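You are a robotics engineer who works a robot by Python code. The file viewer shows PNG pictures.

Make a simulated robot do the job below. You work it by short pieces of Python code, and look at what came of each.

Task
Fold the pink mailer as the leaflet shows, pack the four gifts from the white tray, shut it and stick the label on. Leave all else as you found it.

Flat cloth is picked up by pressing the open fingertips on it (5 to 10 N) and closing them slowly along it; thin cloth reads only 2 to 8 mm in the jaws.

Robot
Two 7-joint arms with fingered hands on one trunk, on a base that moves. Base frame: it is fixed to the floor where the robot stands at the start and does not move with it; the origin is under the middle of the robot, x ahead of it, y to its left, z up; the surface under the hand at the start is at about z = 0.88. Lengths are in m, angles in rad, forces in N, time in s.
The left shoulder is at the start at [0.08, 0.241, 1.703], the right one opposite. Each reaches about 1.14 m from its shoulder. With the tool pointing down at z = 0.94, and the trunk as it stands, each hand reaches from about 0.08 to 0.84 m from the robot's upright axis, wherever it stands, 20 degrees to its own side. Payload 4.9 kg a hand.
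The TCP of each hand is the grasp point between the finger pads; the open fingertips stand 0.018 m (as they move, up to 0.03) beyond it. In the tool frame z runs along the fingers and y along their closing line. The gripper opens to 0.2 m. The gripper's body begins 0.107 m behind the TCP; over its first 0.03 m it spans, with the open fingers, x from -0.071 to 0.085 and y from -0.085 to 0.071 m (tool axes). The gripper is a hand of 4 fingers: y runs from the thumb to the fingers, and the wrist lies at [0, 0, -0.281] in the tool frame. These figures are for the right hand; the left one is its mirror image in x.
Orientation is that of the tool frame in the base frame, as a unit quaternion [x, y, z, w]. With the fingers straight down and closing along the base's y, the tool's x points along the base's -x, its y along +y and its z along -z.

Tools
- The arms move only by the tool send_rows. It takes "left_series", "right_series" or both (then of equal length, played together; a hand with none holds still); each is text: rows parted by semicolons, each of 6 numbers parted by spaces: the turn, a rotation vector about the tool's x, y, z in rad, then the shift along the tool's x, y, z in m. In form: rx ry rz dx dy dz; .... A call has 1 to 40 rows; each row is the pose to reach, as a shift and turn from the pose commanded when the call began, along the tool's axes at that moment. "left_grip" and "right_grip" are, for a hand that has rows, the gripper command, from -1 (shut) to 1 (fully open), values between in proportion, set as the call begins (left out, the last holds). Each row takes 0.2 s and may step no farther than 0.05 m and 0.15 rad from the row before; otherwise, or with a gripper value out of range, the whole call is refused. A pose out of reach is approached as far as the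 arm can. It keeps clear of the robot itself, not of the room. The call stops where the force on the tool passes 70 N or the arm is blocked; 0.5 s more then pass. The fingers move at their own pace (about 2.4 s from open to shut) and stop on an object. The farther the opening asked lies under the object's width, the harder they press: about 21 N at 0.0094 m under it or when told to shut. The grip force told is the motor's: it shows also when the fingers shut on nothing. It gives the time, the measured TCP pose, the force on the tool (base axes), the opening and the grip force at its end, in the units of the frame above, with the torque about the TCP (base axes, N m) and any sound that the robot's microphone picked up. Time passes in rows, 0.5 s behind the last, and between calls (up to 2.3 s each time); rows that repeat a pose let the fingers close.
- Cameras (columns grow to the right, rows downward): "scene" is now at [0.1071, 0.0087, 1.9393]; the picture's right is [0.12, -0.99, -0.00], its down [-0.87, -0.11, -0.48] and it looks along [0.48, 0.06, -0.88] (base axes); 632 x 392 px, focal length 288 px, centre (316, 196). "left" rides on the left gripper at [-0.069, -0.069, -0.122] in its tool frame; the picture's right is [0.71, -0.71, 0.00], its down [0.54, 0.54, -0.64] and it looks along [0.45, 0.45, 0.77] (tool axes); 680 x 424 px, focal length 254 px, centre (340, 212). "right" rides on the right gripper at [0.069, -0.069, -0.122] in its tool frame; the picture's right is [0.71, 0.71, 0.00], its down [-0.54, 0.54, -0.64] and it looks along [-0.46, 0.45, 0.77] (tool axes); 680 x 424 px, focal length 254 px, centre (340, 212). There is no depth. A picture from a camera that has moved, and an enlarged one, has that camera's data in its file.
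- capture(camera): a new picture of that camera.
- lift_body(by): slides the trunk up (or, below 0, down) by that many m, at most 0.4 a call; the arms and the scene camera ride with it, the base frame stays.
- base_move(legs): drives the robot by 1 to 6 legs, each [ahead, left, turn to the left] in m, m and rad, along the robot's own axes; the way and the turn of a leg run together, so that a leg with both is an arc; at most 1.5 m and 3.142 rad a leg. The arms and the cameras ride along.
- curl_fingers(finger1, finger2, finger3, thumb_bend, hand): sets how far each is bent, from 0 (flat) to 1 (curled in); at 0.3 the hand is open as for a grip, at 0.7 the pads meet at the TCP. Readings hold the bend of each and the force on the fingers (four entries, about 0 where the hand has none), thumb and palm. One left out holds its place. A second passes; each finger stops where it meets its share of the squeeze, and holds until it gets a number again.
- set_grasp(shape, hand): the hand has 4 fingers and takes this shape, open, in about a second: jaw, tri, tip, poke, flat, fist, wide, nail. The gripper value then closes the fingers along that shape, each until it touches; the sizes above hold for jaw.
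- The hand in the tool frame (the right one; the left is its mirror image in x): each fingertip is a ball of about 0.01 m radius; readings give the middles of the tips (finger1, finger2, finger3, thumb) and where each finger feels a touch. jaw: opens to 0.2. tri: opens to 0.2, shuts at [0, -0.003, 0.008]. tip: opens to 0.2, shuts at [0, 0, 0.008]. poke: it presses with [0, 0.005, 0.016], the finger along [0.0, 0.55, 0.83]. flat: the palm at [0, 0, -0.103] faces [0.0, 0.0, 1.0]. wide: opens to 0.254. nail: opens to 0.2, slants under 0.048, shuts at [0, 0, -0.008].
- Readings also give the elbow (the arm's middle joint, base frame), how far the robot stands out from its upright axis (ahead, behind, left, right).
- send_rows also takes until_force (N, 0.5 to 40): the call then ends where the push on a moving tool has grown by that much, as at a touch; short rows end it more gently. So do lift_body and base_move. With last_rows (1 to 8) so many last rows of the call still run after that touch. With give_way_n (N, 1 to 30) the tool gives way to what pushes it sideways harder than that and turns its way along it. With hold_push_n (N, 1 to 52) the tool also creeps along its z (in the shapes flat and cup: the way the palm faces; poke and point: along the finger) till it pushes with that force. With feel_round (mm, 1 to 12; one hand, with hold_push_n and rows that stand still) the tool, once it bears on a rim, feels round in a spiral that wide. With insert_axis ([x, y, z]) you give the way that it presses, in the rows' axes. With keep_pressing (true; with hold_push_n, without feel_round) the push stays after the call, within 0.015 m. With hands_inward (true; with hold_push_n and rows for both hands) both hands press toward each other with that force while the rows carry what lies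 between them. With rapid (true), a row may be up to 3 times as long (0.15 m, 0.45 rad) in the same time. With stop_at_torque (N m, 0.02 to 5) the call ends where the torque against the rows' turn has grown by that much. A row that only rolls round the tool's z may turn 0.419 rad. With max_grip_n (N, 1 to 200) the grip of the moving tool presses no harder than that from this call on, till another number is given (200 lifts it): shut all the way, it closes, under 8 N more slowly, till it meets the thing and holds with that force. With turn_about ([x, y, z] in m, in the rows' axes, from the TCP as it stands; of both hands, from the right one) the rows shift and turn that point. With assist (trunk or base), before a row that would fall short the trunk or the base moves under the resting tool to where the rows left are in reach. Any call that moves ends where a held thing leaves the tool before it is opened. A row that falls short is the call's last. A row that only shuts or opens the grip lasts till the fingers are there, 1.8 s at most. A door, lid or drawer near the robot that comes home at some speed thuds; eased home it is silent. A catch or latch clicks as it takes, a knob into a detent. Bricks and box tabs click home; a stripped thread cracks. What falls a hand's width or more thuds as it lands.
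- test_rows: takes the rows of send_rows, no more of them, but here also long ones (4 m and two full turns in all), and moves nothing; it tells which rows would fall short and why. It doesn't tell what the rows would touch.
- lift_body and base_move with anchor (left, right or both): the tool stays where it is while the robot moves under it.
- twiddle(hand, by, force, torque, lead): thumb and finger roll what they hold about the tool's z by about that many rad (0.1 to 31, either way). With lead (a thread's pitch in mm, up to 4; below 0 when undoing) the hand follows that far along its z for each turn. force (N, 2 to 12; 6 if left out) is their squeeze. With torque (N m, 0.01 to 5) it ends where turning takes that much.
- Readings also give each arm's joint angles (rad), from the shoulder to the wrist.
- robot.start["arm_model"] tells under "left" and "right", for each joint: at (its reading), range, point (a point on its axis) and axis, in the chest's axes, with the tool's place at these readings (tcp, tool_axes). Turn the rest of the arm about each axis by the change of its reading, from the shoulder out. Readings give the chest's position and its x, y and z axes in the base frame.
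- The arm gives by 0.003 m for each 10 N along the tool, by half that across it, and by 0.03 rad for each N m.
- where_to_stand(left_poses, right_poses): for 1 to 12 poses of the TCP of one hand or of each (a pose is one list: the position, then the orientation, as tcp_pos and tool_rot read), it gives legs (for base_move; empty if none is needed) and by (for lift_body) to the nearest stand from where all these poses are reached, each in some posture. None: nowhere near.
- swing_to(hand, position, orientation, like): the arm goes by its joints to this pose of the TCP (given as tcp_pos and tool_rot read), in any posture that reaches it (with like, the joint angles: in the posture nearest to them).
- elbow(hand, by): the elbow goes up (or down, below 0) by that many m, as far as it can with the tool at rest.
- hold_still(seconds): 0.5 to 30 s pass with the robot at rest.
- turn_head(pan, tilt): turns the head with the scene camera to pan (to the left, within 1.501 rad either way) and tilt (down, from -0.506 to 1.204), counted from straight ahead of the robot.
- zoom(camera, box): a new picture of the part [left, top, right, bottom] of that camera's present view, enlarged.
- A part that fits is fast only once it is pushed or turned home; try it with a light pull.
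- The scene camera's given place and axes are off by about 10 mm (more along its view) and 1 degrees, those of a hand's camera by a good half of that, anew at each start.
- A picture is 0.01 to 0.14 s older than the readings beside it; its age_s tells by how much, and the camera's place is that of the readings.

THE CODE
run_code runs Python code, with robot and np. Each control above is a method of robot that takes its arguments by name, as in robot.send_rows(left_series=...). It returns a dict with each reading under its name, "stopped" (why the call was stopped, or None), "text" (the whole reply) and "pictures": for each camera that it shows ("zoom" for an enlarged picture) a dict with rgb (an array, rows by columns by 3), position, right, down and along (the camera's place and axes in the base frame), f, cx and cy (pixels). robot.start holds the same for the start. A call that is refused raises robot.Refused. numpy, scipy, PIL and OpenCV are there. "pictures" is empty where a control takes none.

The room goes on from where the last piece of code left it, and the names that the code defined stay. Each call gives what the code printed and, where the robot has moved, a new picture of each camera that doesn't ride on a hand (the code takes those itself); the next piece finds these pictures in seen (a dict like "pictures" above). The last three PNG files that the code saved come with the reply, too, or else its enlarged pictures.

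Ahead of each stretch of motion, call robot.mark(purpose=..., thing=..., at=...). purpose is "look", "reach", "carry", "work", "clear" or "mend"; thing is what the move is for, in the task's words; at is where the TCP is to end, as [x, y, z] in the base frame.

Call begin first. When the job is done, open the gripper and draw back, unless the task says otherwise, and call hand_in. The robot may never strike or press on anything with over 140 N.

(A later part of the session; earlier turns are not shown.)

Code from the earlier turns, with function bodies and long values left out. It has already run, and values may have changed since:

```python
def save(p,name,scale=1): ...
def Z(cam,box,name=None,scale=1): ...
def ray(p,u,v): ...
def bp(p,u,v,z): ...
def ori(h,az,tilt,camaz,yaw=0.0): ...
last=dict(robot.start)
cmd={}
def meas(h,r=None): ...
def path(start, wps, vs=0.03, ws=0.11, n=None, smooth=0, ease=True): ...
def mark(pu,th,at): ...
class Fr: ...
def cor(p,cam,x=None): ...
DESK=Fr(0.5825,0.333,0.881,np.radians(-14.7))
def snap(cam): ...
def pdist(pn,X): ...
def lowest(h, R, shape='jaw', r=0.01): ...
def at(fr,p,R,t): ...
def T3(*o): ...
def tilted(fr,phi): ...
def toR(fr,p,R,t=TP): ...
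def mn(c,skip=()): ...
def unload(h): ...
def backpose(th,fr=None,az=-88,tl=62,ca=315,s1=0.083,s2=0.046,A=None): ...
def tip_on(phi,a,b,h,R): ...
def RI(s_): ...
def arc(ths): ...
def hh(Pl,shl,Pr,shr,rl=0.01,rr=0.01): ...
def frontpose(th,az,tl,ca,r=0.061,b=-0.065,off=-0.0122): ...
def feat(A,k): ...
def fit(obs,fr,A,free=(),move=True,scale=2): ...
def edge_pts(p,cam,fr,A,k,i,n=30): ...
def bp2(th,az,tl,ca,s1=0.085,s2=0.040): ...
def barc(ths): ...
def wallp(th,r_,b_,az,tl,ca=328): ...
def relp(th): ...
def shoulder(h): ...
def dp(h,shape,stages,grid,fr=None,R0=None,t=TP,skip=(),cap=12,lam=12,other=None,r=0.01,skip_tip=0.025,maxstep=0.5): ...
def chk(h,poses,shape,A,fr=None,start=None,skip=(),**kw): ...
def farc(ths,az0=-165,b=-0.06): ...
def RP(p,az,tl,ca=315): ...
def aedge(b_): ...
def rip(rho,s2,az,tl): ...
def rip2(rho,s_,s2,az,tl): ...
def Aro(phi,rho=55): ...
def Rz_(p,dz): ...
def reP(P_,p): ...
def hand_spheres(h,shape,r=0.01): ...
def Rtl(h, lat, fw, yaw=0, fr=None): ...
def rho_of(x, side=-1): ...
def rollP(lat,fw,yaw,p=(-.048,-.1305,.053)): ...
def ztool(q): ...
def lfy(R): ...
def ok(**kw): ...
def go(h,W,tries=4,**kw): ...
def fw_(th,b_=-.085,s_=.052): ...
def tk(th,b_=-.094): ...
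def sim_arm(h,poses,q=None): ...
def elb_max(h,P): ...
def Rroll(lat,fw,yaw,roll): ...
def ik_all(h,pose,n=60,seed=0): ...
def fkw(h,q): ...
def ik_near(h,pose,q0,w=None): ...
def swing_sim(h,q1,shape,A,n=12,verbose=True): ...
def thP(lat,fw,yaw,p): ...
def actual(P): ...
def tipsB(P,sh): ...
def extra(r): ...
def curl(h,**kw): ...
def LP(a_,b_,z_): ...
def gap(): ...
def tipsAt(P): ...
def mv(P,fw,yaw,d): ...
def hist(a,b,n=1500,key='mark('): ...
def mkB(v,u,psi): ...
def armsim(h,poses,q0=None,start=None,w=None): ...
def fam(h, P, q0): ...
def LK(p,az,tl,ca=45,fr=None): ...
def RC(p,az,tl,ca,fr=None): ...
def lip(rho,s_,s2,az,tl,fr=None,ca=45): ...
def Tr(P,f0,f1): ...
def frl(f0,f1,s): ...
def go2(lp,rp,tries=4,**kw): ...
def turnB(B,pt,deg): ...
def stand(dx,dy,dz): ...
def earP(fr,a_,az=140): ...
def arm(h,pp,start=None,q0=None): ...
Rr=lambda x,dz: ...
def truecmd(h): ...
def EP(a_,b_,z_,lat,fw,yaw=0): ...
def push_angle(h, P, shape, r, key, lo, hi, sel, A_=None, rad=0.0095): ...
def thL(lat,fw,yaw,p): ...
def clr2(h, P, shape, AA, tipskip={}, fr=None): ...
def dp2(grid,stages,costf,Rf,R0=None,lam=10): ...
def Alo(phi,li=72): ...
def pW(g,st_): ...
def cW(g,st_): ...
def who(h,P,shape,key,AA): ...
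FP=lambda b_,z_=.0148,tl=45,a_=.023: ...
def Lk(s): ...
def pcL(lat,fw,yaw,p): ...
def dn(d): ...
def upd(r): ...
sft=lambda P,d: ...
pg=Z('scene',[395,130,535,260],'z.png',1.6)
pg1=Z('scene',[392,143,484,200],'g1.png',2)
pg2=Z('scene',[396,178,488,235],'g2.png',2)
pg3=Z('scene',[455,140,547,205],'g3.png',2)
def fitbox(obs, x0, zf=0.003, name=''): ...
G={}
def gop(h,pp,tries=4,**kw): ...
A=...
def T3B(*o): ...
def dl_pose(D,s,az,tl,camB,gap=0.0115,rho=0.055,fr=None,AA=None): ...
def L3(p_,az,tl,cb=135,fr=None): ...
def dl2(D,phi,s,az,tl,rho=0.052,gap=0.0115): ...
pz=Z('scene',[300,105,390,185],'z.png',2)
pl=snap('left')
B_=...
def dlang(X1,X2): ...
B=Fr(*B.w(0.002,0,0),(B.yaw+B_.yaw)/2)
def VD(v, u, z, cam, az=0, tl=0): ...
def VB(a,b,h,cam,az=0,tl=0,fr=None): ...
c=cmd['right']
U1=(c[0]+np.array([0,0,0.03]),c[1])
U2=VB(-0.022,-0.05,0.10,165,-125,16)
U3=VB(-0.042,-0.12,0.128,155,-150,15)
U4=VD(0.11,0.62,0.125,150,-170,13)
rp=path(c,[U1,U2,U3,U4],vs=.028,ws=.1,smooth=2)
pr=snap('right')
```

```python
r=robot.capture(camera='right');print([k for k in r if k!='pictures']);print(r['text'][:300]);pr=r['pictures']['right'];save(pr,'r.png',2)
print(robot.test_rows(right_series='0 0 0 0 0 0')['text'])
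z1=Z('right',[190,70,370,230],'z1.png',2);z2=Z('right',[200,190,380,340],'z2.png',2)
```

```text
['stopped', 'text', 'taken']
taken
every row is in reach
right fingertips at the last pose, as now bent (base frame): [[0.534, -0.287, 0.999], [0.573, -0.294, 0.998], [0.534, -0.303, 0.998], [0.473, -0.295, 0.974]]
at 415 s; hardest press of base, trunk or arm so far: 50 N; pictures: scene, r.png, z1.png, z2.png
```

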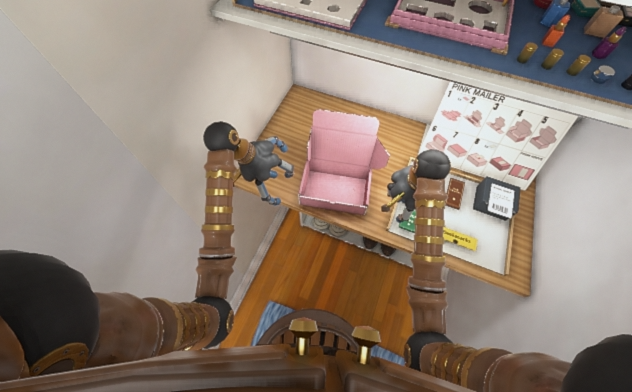

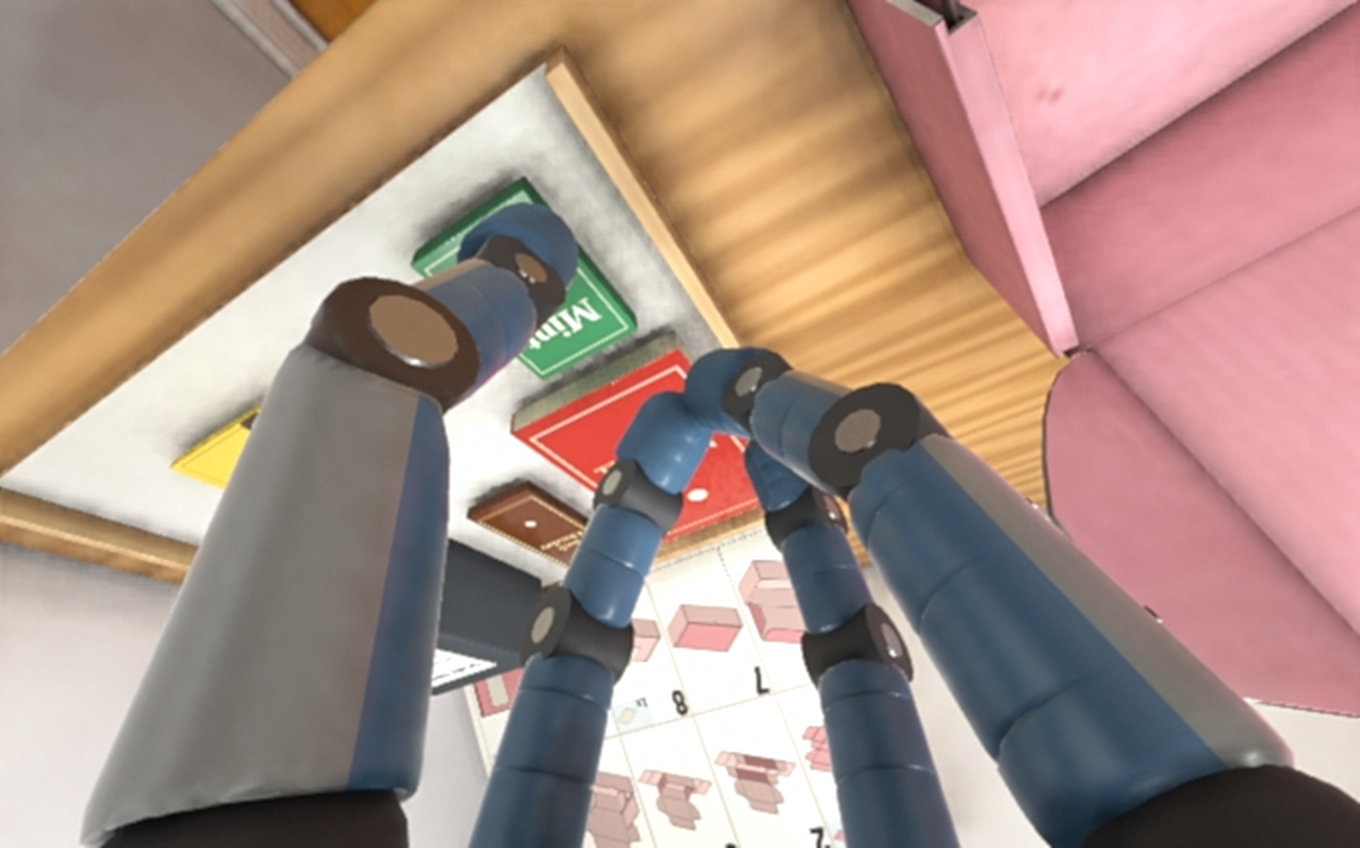

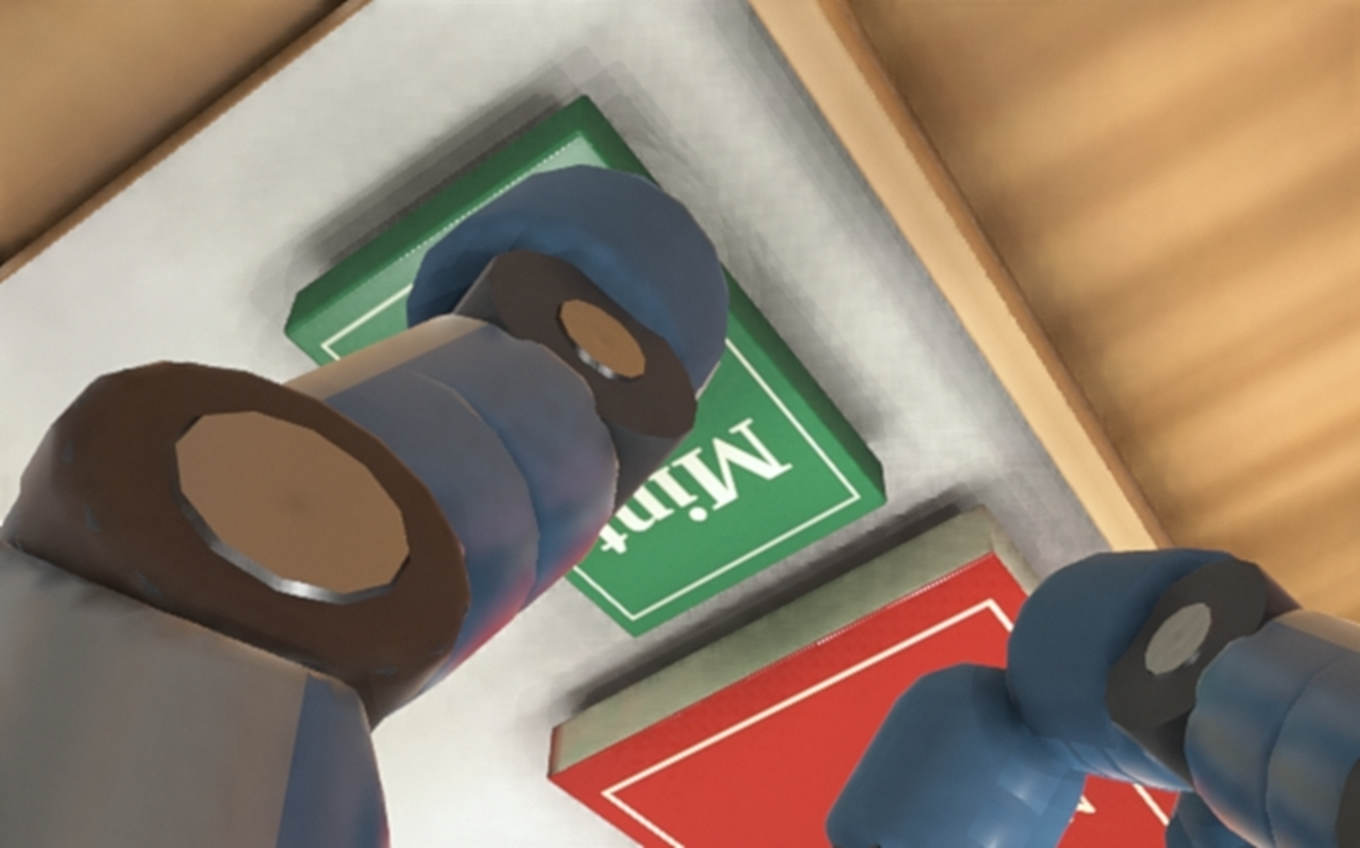

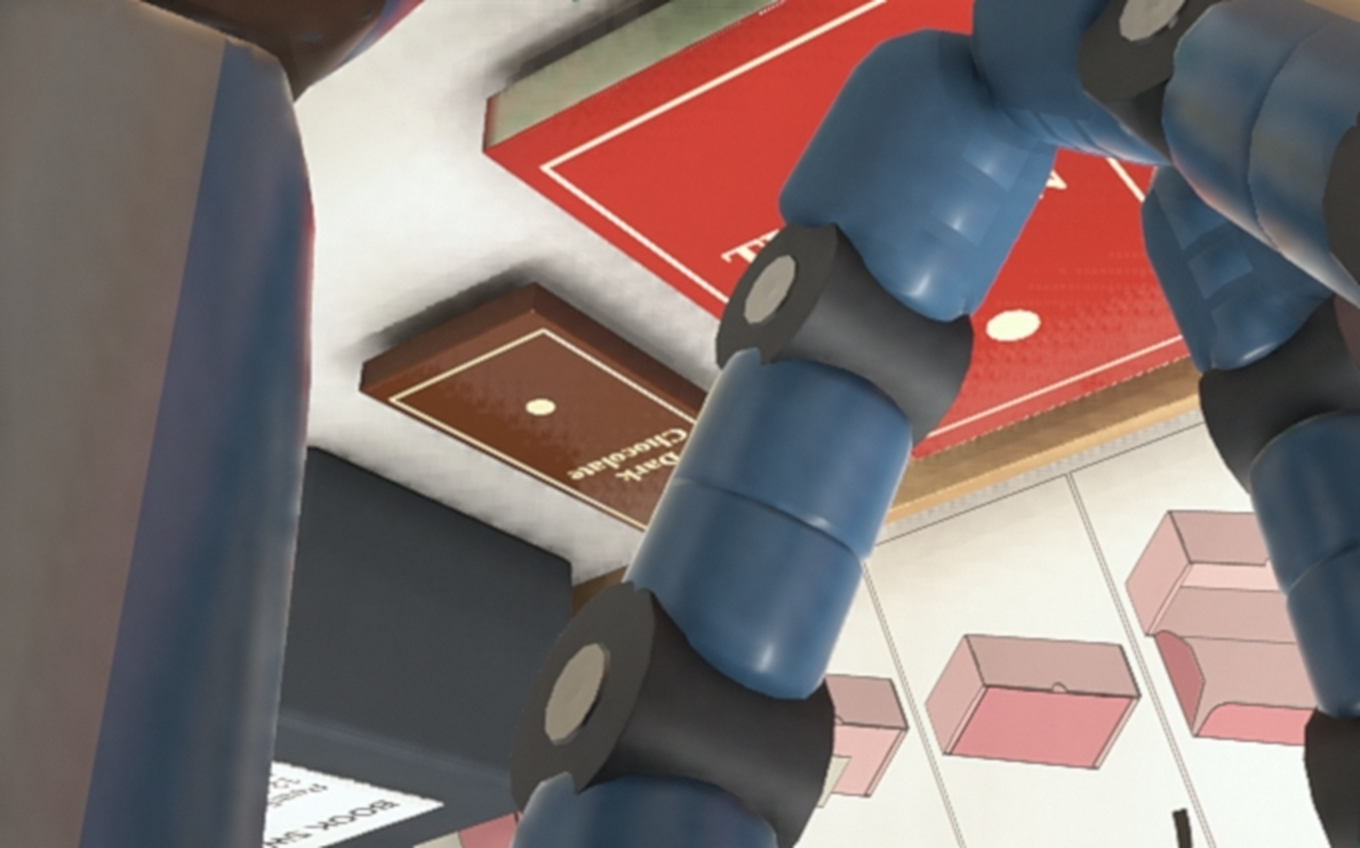

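```python
for nm,a_,b_ in [('book flt',(pg1,234,526),(z1,993,551)),('book flb',(pg1,220,555),(z1,985,505)),('book frt',(pg1,619,659),(z1,549,775)),('book frb',(pg1,602,685),(z1,553,728)),
 ('tea flt',(pg2,125,353),(z1,581,131)),('tea flb',(pg2,115,374),(z1,585,95)),('tea frt',(pg2,337,430),(z1,285,331)),('tea blt',(pg2,198,120),(z1,887,501)),('tea brt',(pg2,404,190),(z1,636,637)),
 ('choc flt',(pg1,777,556),(z2,533,310)),('choc flb',(pg1,766,572),(z2,533,283)),('choc frt',(pg1,975,622),(z2,360,389)),('choc frb',(pg1,963,639),(z2,362,361)),
 ('marks frt',(pg2,1138,666),(pr,170,467)),('disp blb',(pg3,367,330),(z2,571,563)),('label bl',(pg3,547,284),(z2,443,804))]:
    print(nm,T3((a_[0],'scene',a_[1],a_[2]),(b_[0],'right',b_[1],b_[2])))
print(DESK.l(np.array(pr['position'])),pr.keys())
```

```text
book flt (array([ 0.1564, -0.64  ,  0.03  ]), array([0.0005, 0.0005]))
book flb (array([ 0.1563, -0.6401,  0.0158]), array([0.0001, 0.0001]))
book frt (array([ 0.1541, -0.7466,  0.0306]), array([0.0009, 0.0009]))
book frb (array([ 0.1542, -0.7472,  0.0167]), array([0.0007, 0.0007]))
tea flt (array([ 0.0556, -0.6483,  0.0327]), array([0.0003, 0.0003]))
tea flb (array([ 0.0561, -0.6491,  0.0199]), array([0.0004, 0.0004]))
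tea frt (array([ 0.0557, -0.7056,  0.0303]), array([0.0007, 0.0007]))
tea blt (array([ 0.1359, -0.6504,  0.0284]), array([0.0004, 0.0004]))
tea brt (array([ 0.1352, -0.7074,  0.0288]), array([0.0006, 0.0006]))
choc flt (array([ 0.2072, -0.7823,  0.0259]), array([0.0009, 0.0009]))
choc flb (array([ 0.2066, -0.7824,  0.0185]), array([0.0007, 0.0007]))
choc frt (array([ 0.2073, -0.8367,  0.025 ]), array([0.0011, 0.0011]))
choc frb (array([ 0.2068, -0.8371,  0.017 ]), array([0.0009, 0.0009]))
marks frt (array([ 0.0713, -0.9125,  0.0229]), array([0.0016, 0.0016]))
disp blb (array([ 0.3402, -0.8867,  0.0115]), array([0.0014, 0.0014]))
label bl (array([ 0.3145, -0.9078,  0.0844]), array([0.001, 0.001]))
[-0.00191246 -0.57397272  0.2273    ] dict_keys(['position', 'right', 'down', 'along', 'f', 'cx', 'cy', 'age_s', 'rgb'])
at 415 s; hardest press of base, trunk or arm so far: 50 N; pictures: none, as the robot has not moved
```

```python
def line3(o1,o2,u):
    # intersect the two view planes of a line, at desk coordinate u
    M=[];b=[]
    for p,cam,p1,p2 in(o1,o2):
        q=cor(p,cam);o,d1=ray(q,p1[0]/2,p1[1]/2);_,d2=ray(q,p2[0]/2,p2[1]/2);n=np.cross(d1,d2);n/=np.linalg.norm(n);M.append(n);b.append(n@o)
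    n=DESK.R[:,1];M.append(n);b.append(n@DESK.w(0,-u,0))
    return DESK.l(np.linalg.solve(np.array(M),np.array(b))).round(4)
print('floor front edge',[line3((pg2,'scene',(155,485),(975,783)),(pr,'right',(545,66),(0,473)),u) for u in(.67,.75,.85)])
z3=Z('right',[240,10,340,90],'z1.png',2)
z4=Z('right',[70,185,150,250],'z2.png',2)
Z('scene',[405,215,495,262],'z3.png',2)
```

```text
floor front edge [array([ 0.0338, -0.67  ,  0.0102]), array([ 0.0316, -0.75  ,  0.0128]), array([ 0.0288, -0.85  ,  0.016 ])]
at 415 s; hardest press of base, trunk or arm so far: 50 N; pictures: z1.png, z2.png, z3.png
```

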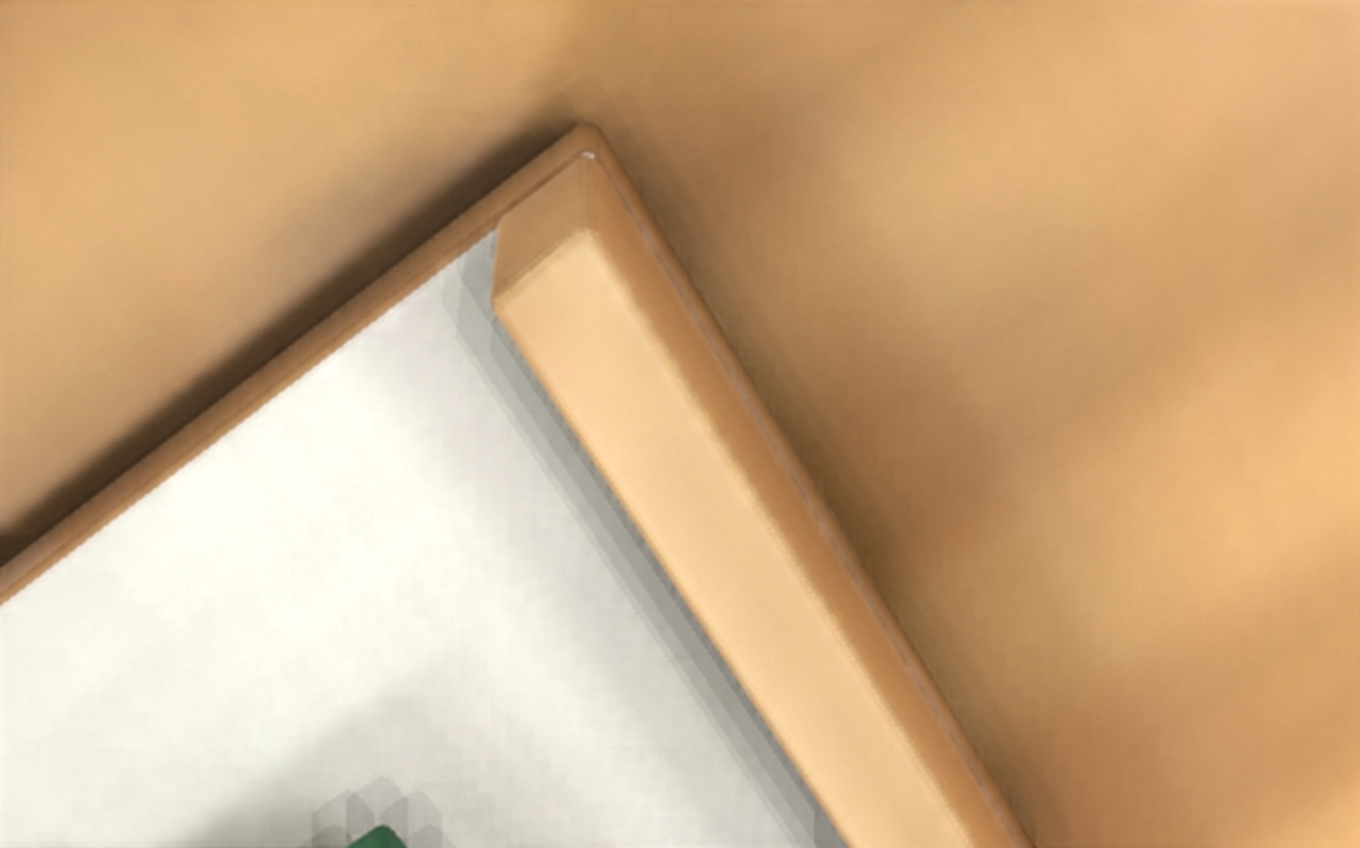

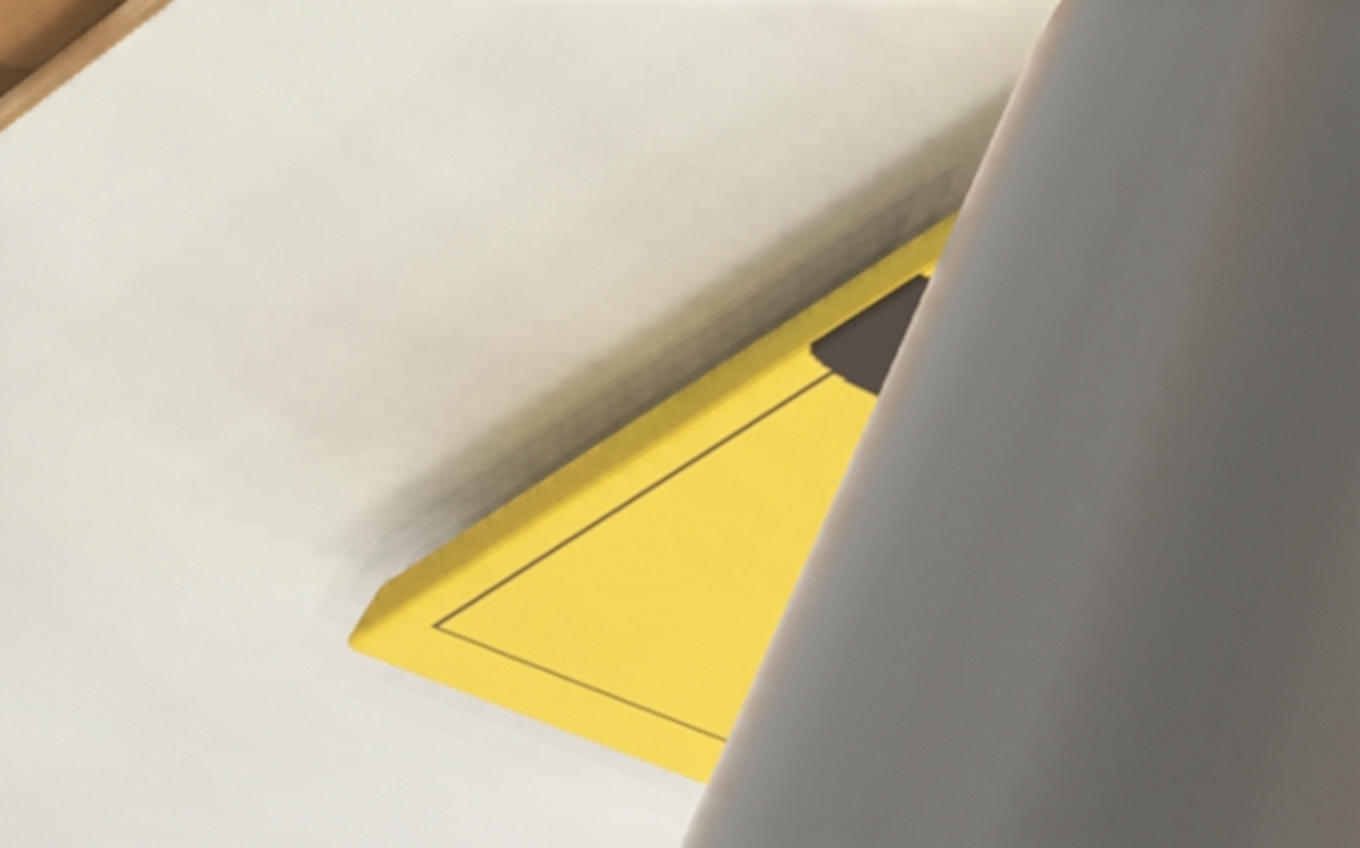

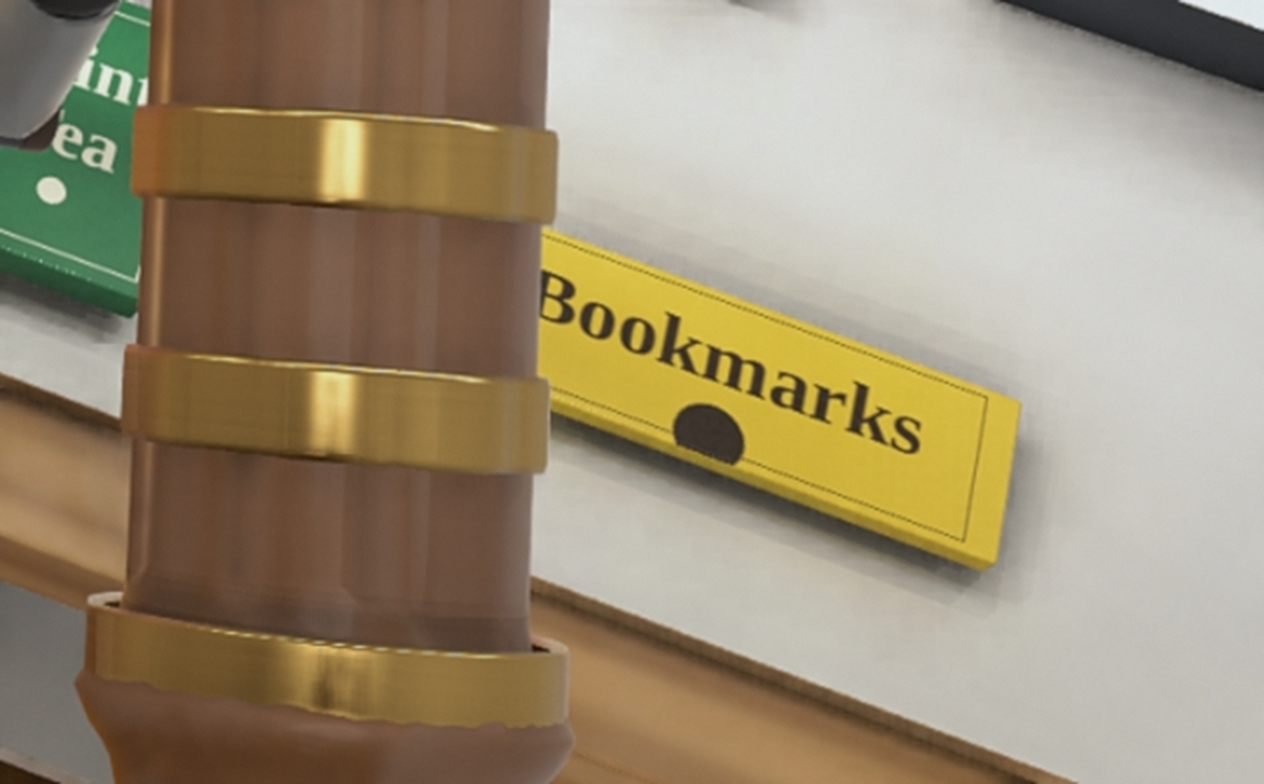

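```python
r=curl('right',finger1=1,finger3=1);print(last['right_fingertips']);print(r['text'][:1500])
pr2=snap('right');save(pr2,'r.png',2)
```

```text
416.3 None [0.71, 0.42, 0.7, 0.31] [0.0, 0.0, 0.0, 0.0, 0.0, 0.0] [-0.2, -0.2, -0.3] [[0.0231, -0.2186, 0.1213], [-0.1676, -0.2278, 0.0906]] []
[[0.0071, -0.0009, 0.0079], [-0.0004, 0.0773, 0.0186], [-0.0079, -0.0001, 0.0082], [-0.0003, -0.1158, 0.007]]
time: 416.3
left_tcp_pos: [0.5485, 0.1164, 1.0414]
left_tool_rot: [0.973, -0.011, 0.14, 0.185]
left_force: [-0.6, -0.7, -0.1]
left_mean force: [0.14, -0.02, -0.03]
left_moment: [0.01, 0.01, 0.01]
left_grip_width: 0.0751
left_grip_force: 0.0
left_shape: fingers
left_bend: [0.39, 0.64, 0.39, 0.65]
left_finger forces: [0.0, 0.0, 0.0, 0.0, 0.0, 0.0]
left_fingertips: [[-0.0873, 0.0002, 0.0072], [-0.0002, 0.0251, 0.0082], [0.0878, 0.0003, 0.0086], [-0.0003, -0.0235, 0.0073]]
left_joint angles: [-0.34, 0.026, 0.443, 1.983, 0.396, -1.74, -1.585]
left_elbow: [0.0837, 0.1772, 1.16]
right_tcp_pos: [0.5312, -0.2929, 1.0051]
right_tool_rot: [0.7, 0.706, 0.07, 0.085]
right_force: [-0.2, -0.2, -0.3]
right_mean force: [-0.16, -0.02, 0.02]
right_moment: [0.0, 0.01, 0.01]
right_grip_width: 0.1014
right_grip_force: 0.0
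right_shape: fingers
right_bend: [0.71, 0.42, 0.7, 0.31]
right_finger forces: [0.0, 0.0, 0.0, 0.0, 0.0, 0.0]
right_fingertips: [[0.0071, -0.0009, 0.0079], [-0.0004, 0.0773, 0.0186], [-0.0079, -0.0001, 0.0082], [-0.0003, -0.1158, 0.007]]
right_joint angles: [-0.148, -0.002, 0.101, 1.977, -0.033, -1.756, 0.033]
right_elbow: [0.0717, -0.3039, 1.1577]
trunk travel left (down, up): [-0.621, 0.219]
robot x, y, heading: [-0.053, -0.0685, 0.007]
stands out: [0.703, 0.3, 0.341, 0.33]
chest position: [-0.046, -0.0685, 1.6045]
chest axes: [[1.0, 0.0036, -0.0028], [-0.0036, 1.0, -0.0001], [0.0028, 0.0001, 1.0]]
head pan, tilt: [0.122, 1.065]
hardest press of base, trunk or arm so far: 50 N
s
at 416 s; hardest press of base, trunk or arm so far: 50 N; pictures: scene, r.png
```

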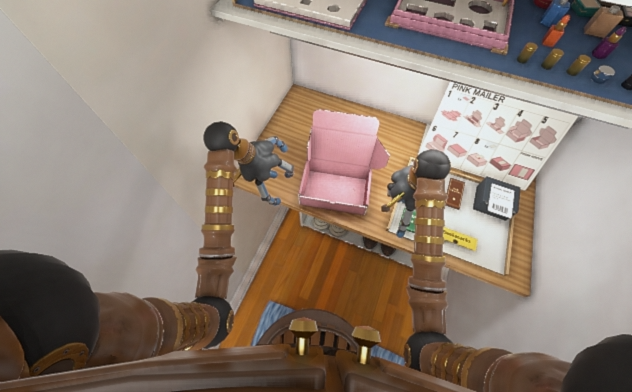

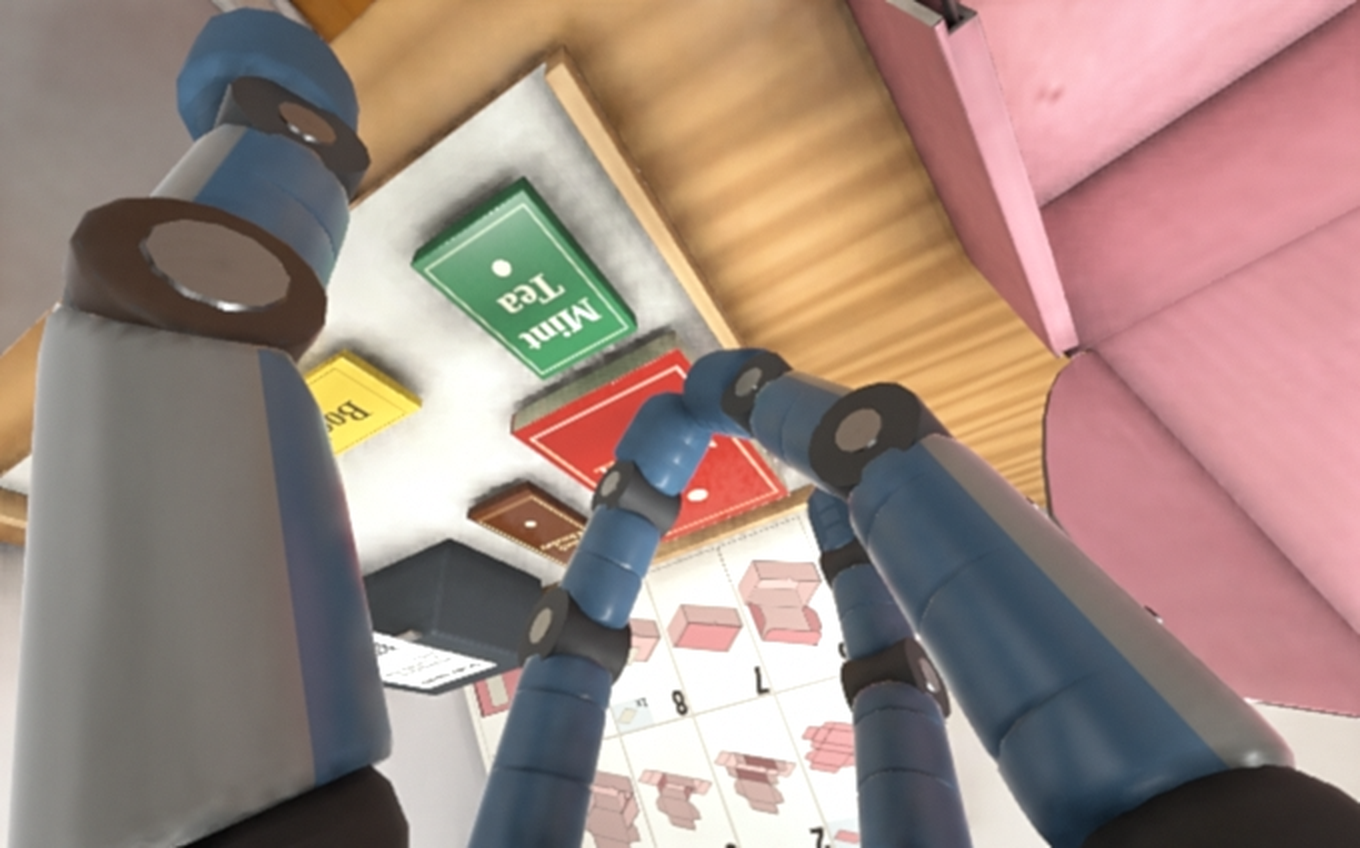

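```python
r=upd(robot.set_grasp(shape='fist',hand='right'));print(r['time'],last['right_fingertips'],last.get('right_bend'))
pr2=snap('right');save(pr2,'r.png',2);Z('scene',[365,135,465,230],'z.png',2)
```

```text
417.9 [[-0.0057, 0.0023, -0.0181], [-0.0083, 0.0049, -0.0007], [0.0061, -0.0123, -0.011], [-0.0008, 0.0114, -0.0353]] [0.82, 0.74, 0.79, 1.0]
at 418 s; hardest press of base, trunk or arm so far: 50 N; pictures: scene, r.png, z.png
```

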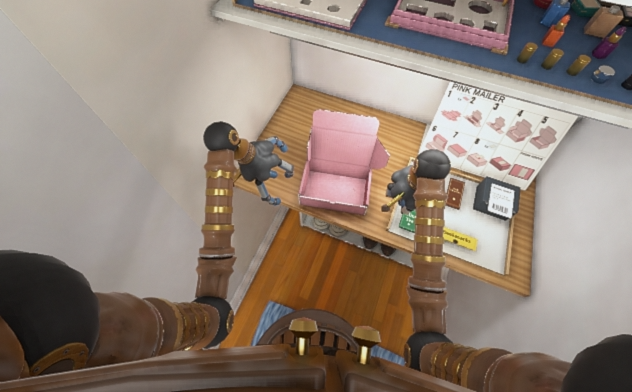

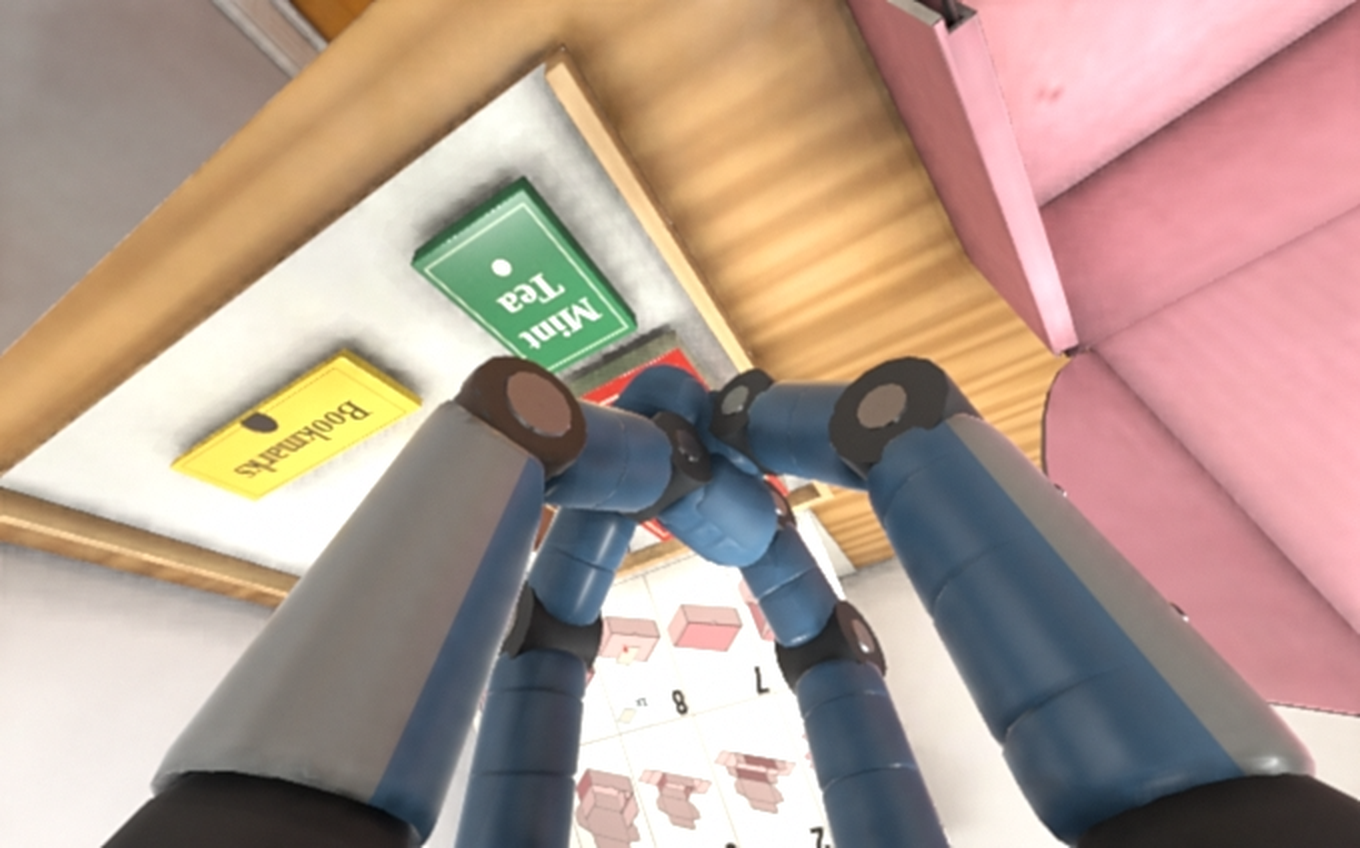

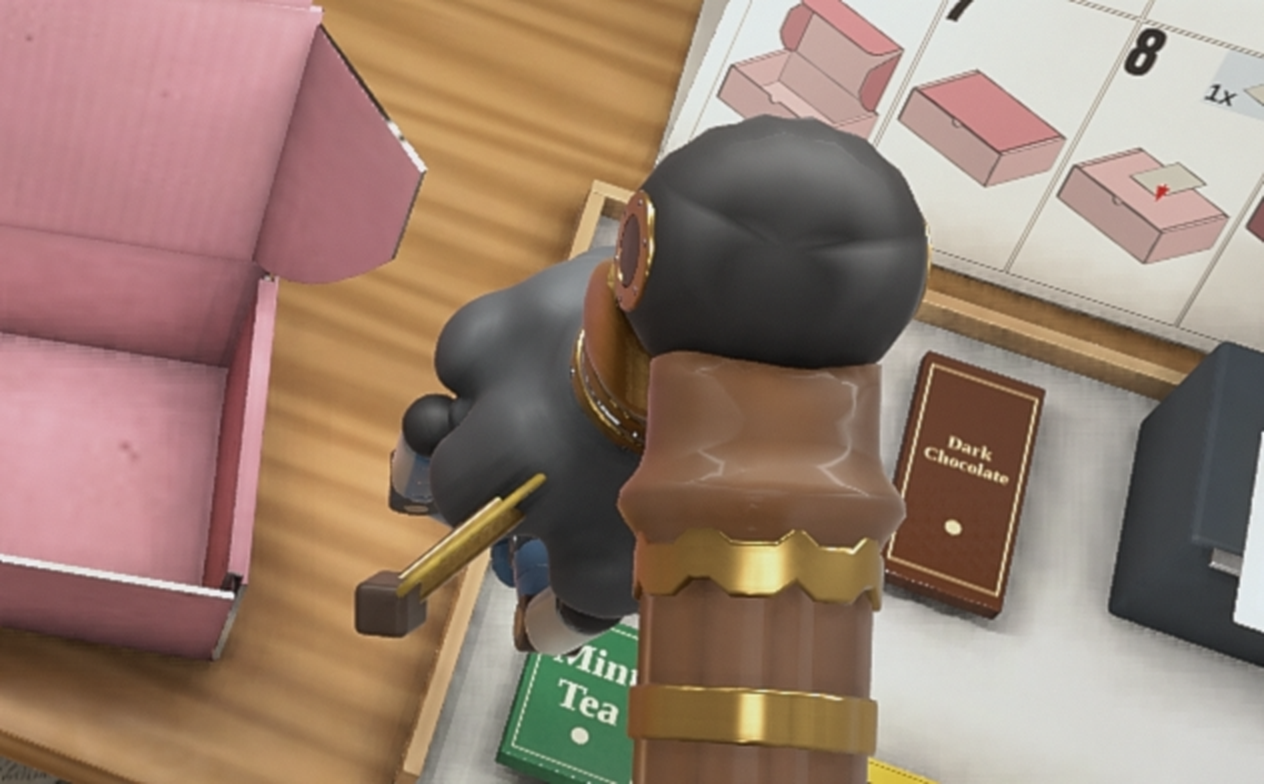

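```python
G['book']=fitbox([(pg1,'scene',dict(blt=(375,73),brt=(738,190),flt=(234,526),frt=(619,659),flb=(220,555),frb=(602,685))),(z1o:=None,None,{})][:1],G['book'],zf=0.0165,name='book')
G['choc']=fitbox([(pg1,'scene',dict(blt=(857,223),brt=(1044,283),flt=(777,556),frt=(975,622),flb=(766,572),frb=(963,639)))],G['choc'],zf=0.017,name='choc')
G['tea']=fitbox([(pg2,'scene',dict(blt=(198,120),brt=(404,190),flt=(125,353),frt=(337,430),flb=(115,374),frb=(325,448)))],G['tea'],zf=0.018,name='tea')
G['marks']=fitbox([(pg2,'scene',dict(blt=(630,338),brt=(1161,523),flt=(597,477),frt=(1138,666),flb=(588,487),frb=(1128,676)))],G['marks'],zf=0.017,name='marks')
for nm,a_,b_ in [('marks blt',(pg2,630,338),(pr2,423,405)),('marks brt',(pg2,1161,523),(pr2,257,499)),('marks flt',(pg2,597,477),(pr2,341,358)),('rim fr',(pg,715*2/1.6,575*2/1.6),(pr2,0,500))]:
    print(nm,T3((a_[0],'scene',a_[1],a_[2]),(b_[0],'right',b_[1],b_[2])))
r=curl('right',finger2=0.31,thumb_bend=0.31);print(last['right_fingertips'])
gb=G['book'];PB=VD(gb[0],gb[1]+0.002,0.075,151,180,3)
pp=path(cmd['right'],[VD(0.19,0.67,0.105,151,-175,9),PB],vs=.018,ws=.08,smooth=1);arm('right',pp)
r=gop('right',pp);print(last['right_fingertips'],last['right_bend'])
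pr3=snap('right');save(pr3,'r.png',2)
```

```text
book [ 0.2407  0.6942 -0.5396  0.1704  0.1071  0.0143] rms 0.40
choc [ 0.2699  0.8103 -0.6305  0.1231  0.0541  0.0083] rms 0.38
tea [ 0.0967  0.6783 -0.6099  0.0784  0.057   0.0111] rms 0.38
marks [ 0.0953  0.8437 -0.2881  0.0442  0.1394  0.006 ] rms 0.34
marks blt (array([ 0.118 , -0.7746,  0.0211]), array([0.0012, 0.0012]))
marks brt (array([ 0.1157, -0.9136,  0.0219]), array([0.0016, 0.0016]))
marks flt (array([ 0.072 , -0.7733,  0.0248]), array([0.0003, 0.0003]))
rim fr (array([ 0.035 , -1.0245,  0.0105]), array([0.0015, 0.0015]))
419.2 None [1.0, 0.78, 1.0, 1.0] [0.0, 0.0, 0.0, 0.1, 0.1, 0.0] [0.4, -0.3, 0.0] [[-0.0609, -0.2218, 0.1331], [-0.0814, -0.2205, 0.2101]] []
[[-0.0138, 0.0023, -0.1011], [-0.0001, -0.0024, -0.011], [0.0169, -0.0022, -0.0587], [0.0004, -0.0055, -0.0906]]
right err 0.0000 j6 -1.75 -1.71 j7 -0.22 -0.03 j5 -0.07 -0.03 j4min 1.43 elb x> 0.14 |y|> 0.24 u [0.72 0.74] wrist x> 0.54 wrist u [0.65 0.7 ]
t 421.9 stopped: None
  | right joints allow a turn about the tool's z of: [4.014, -2.967]
  | hardest press of base, trunk or arm so far: 50 N
  | stops so far: 3
  left tcp [0.5485, 0.116, 1.0414] F [0.0, 0.8, 0.4] M [-0.02, 0.04, -0.04] w 0.0751 ff [0.1, 0.0, 0.0, 0.0, 0.0, 0.0] q [-0.34, 0.024, 0.443, 1.984, 0.398, -1.74, -1.585] elb [0.0785, 0.1718, 1.1569] dcmd [-0.4 -0.8  0.8]
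  right tcp [0.6401, -0.4015, 0.9582] F [0.0, 0.6, 0.6] M [0.01, -0.08, 0.03] w 0.005 ff [0.0, 0.1, 0.1, 0.1, 0.0, 0.0] q [0.012, 0.339, 0.187, 1.447, -0.072, -1.724, -0.223] elb [0.2164, -0.3168, 1.1967] dcmd [ 1.4 -0.1  2.2]
[[-0.0148, 0.0025, -0.1014], [0.0001, 0.0973, 0.0116], [0.0169, -0.0022, -0.0587], [0.0, -0.0004, -0.0891]] [1.0, 0.35, 1.0, 1.0]
at 422 s; hardest press of base, trunk or arm so far: 50 N; pictures: scene, r.png
```

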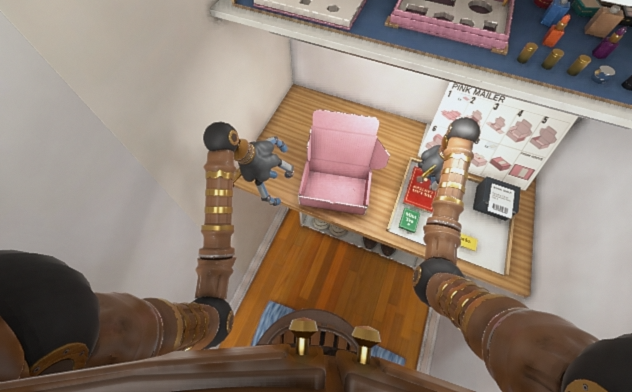

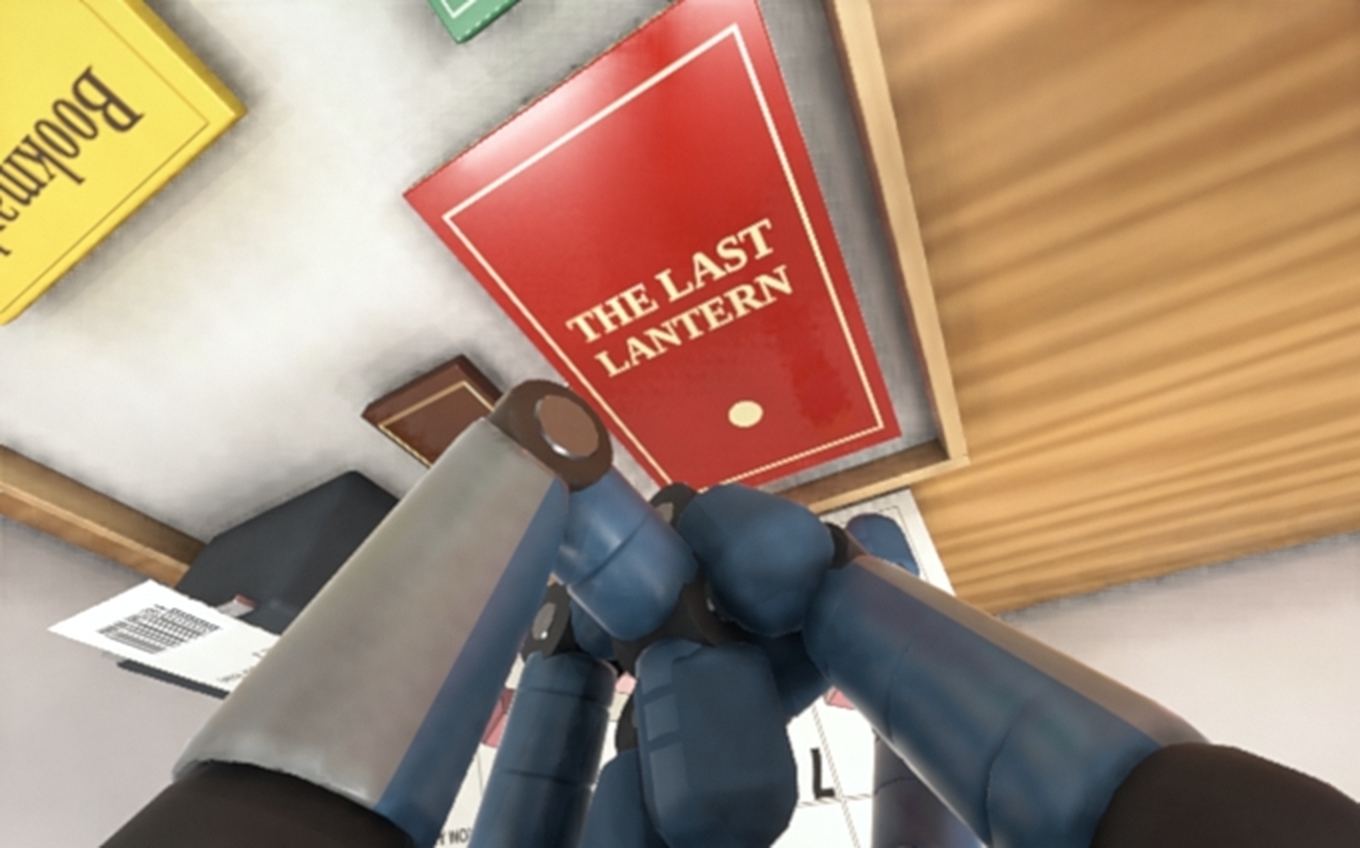

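```python
mark('mend','right hand fingers',PB[0])
r=curl('right',finger3=0.62,thumb_bend=0.31);print(last['right_fingertips'])
for i in range(4):
    r=upd(robot.hold_still(seconds=1.0));print(r['time'],last['right_bend'],last['right_fingertips'])
    if last['right_fingertips'][3][1]<-0.03:break
save(snap('right'),'r.png',1.5)
```

```text
423.2 None [1.0, 0.31, 0.87, 1.0] [0.0, 0.1, 0.0, 0.0, 0.0, 0.0] [0.0, -0.2, -0.7] [[0.1641, -0.3202, 0.0714], [0.0485, -0.3267, 0.158]] []
[[-0.0161, 0.0013, -0.1017], [0.0001, 0.1069, 0.0085], [0.0096, 0.0003, -0.0316], [-0.0005, -0.0048, -0.0832]]
424.2 [1.0, 0.31, 0.73, 1.0] [[-0.0161, 0.0013, -0.1017], [0.0001, 0.1069, 0.0085], [-0.0143, -0.0001, -0.0071], [-0.0005, -0.0073, -0.0808]]
425.2 [1.0, 0.31, 0.66, 1.0] [[-0.0161, 0.0013, -0.1017], [0.0001, 0.1069, 0.0085], [-0.0251, -0.0002, 0.0041], [0.0001, -0.0072, -0.0801]]
426.2 [1.0, 0.31, 0.62, 0.58] [[-0.0185, 0.0001, -0.1039], [0.0001, 0.1069, 0.0085], [-0.0304, -0.0006, 0.0077], [-0.0007, -0.0166, -0.0645]]
427.2 [1.0, 0.31, 0.62, 0.43] [[-0.0188, 0.0002, -0.1048], [0.0001, 0.1069, 0.0085], [-0.0304, -0.0006, 0.0077], [-0.0003, -0.0427, -0.0166]]
at 427 s; hardest press of base, trunk or arm so far: 50 N; pictures: scene, r.png
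```

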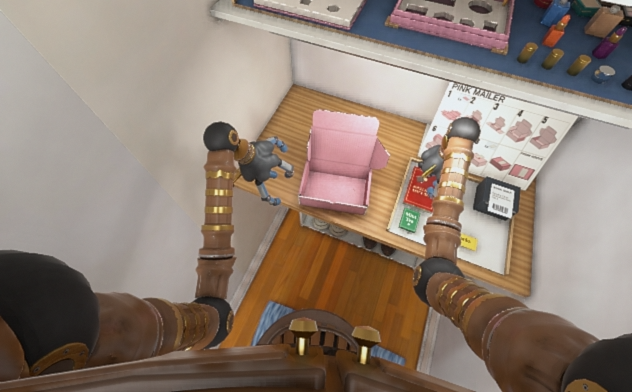

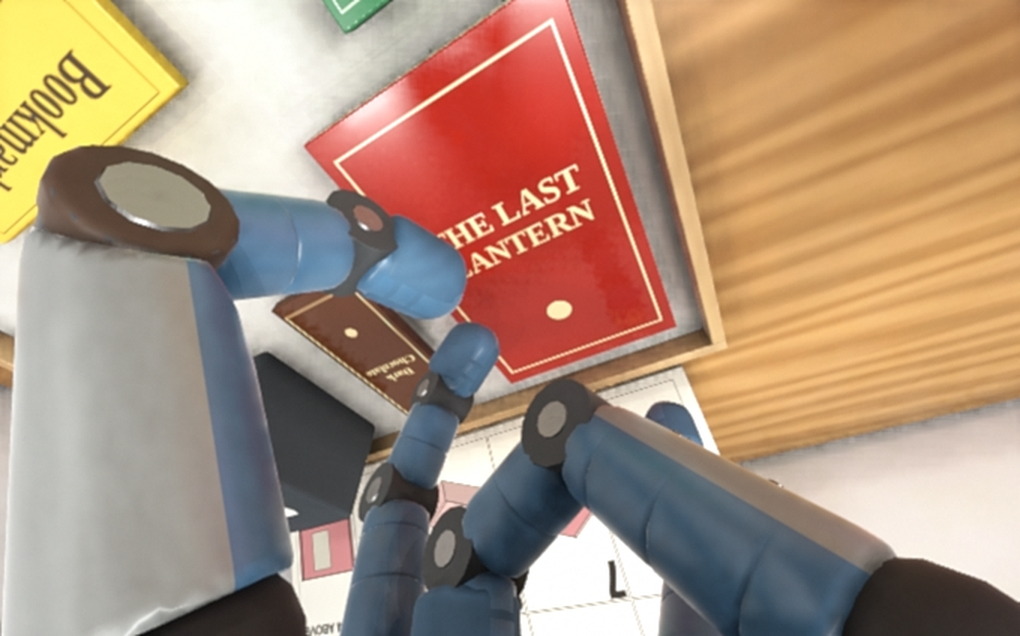

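```python
r=curl('right',finger3=0.9);print(last['right_fingertips'])
q=cor(pr3,'right')
for nm,uv in [('frt',(403,195)),('blt',(901,436)),('brt',(511*4/3,383*4/3)),('tea brt',(459,42)),('marks blt',(246,112)),('choc flt',(457,364)),('choc frt',(361,414))]:
    z={'t':.0295,'m':.023,'c':.0255}.get(nm[0] if ' ' in nm else 'b',.0308)
    print(nm,DESK.l(bp(q,uv[0]/2,uv[1]/2,0.881+z)).round(4))
for nm,a_,b_ in [('book frt',(pg1,619,659),(403,195)),('book blt',(pg1,375,73),(901,436)),('book brt',(pg1,738,190),(681,511)),('tea brt',(pg2,404,190),(459,42)),('marks blt',(pg2,630,338),(246,112)),('choc frt',(pg1,975,622),(361,414)),('label fl',(pg3,501,579),(150,579)),('label fr',(pg3,771,668),(48,628)),('disp flb',(pg3,321,587),(356,470))]:
    print(nm,T3((a_[0],'scene',a_[1],a_[2]),(pr3,'right',b_[0],b_[1])))
print(DESK.l(meas('right')[0]),DESK.l(cmd['right'][0]))
```

```text
428.5 None [1.0, 0.31, 0.8, 0.42] [0.1, 0.1, 0.1, 0.0, 0.0, 0.0] [-0.4, 0.2, 0.6] [[0.1641, -0.3202, 0.0714], [-0.0123, -0.3313, 0.0672]] []
[[-0.0188, 0.0002, -0.1048], [0.0001, 0.1069, 0.0085], [0.0049, 0.0, -0.0131], [0.0004, -0.0698, 0.0048]]
frt [ 0.1542 -0.7465  0.0308]
blt [ 0.3269 -0.6418  0.0308]
brt [ 0.3243 -0.748   0.0308]
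tea brt [ 0.1358 -0.7063  0.0295]
marks blt [ 0.1182 -0.7709  0.023 ]
choc flt [ 0.2078 -0.7817  0.0255]
choc frt [ 0.2066 -0.8349  0.0255]
book frt (array([ 0.1543, -0.7462,  0.0317]), array([0.0002, 0.0002]))
book blt (array([ 0.3275, -0.6416,  0.03  ]), array([0.0002, 0.0002]))
book brt (array([ 0.3262, -0.749 ,  0.0295]), array([0.0002, 0.0002]))
tea brt (array([ 0.1358, -0.7069,  0.0289]), array([0.0005, 0.0005]))
marks blt (array([ 0.1183, -0.7736,  0.0212]), array([0.0013, 0.0013]))
choc frt (array([ 0.2075, -0.8361,  0.0251]), array([0.0008, 0.0008]))
label fl (array([ 0.2018, -0.9063,  0.0831]), array([0.0005, 0.0005]))
label fr (array([ 0.2009, -0.9824,  0.0833]), array([0.0005, 0.0005]))
disp flb (array([ 0.2358, -0.8855,  0.0106]), array([0., 0.]))
[ 0.24266915 -0.69682957  0.0766    ] [ 0.24070674 -0.69615406  0.075     ]
at 428 s; hardest press of base, trunk or arm so far: 50 N; pictures: scene
```

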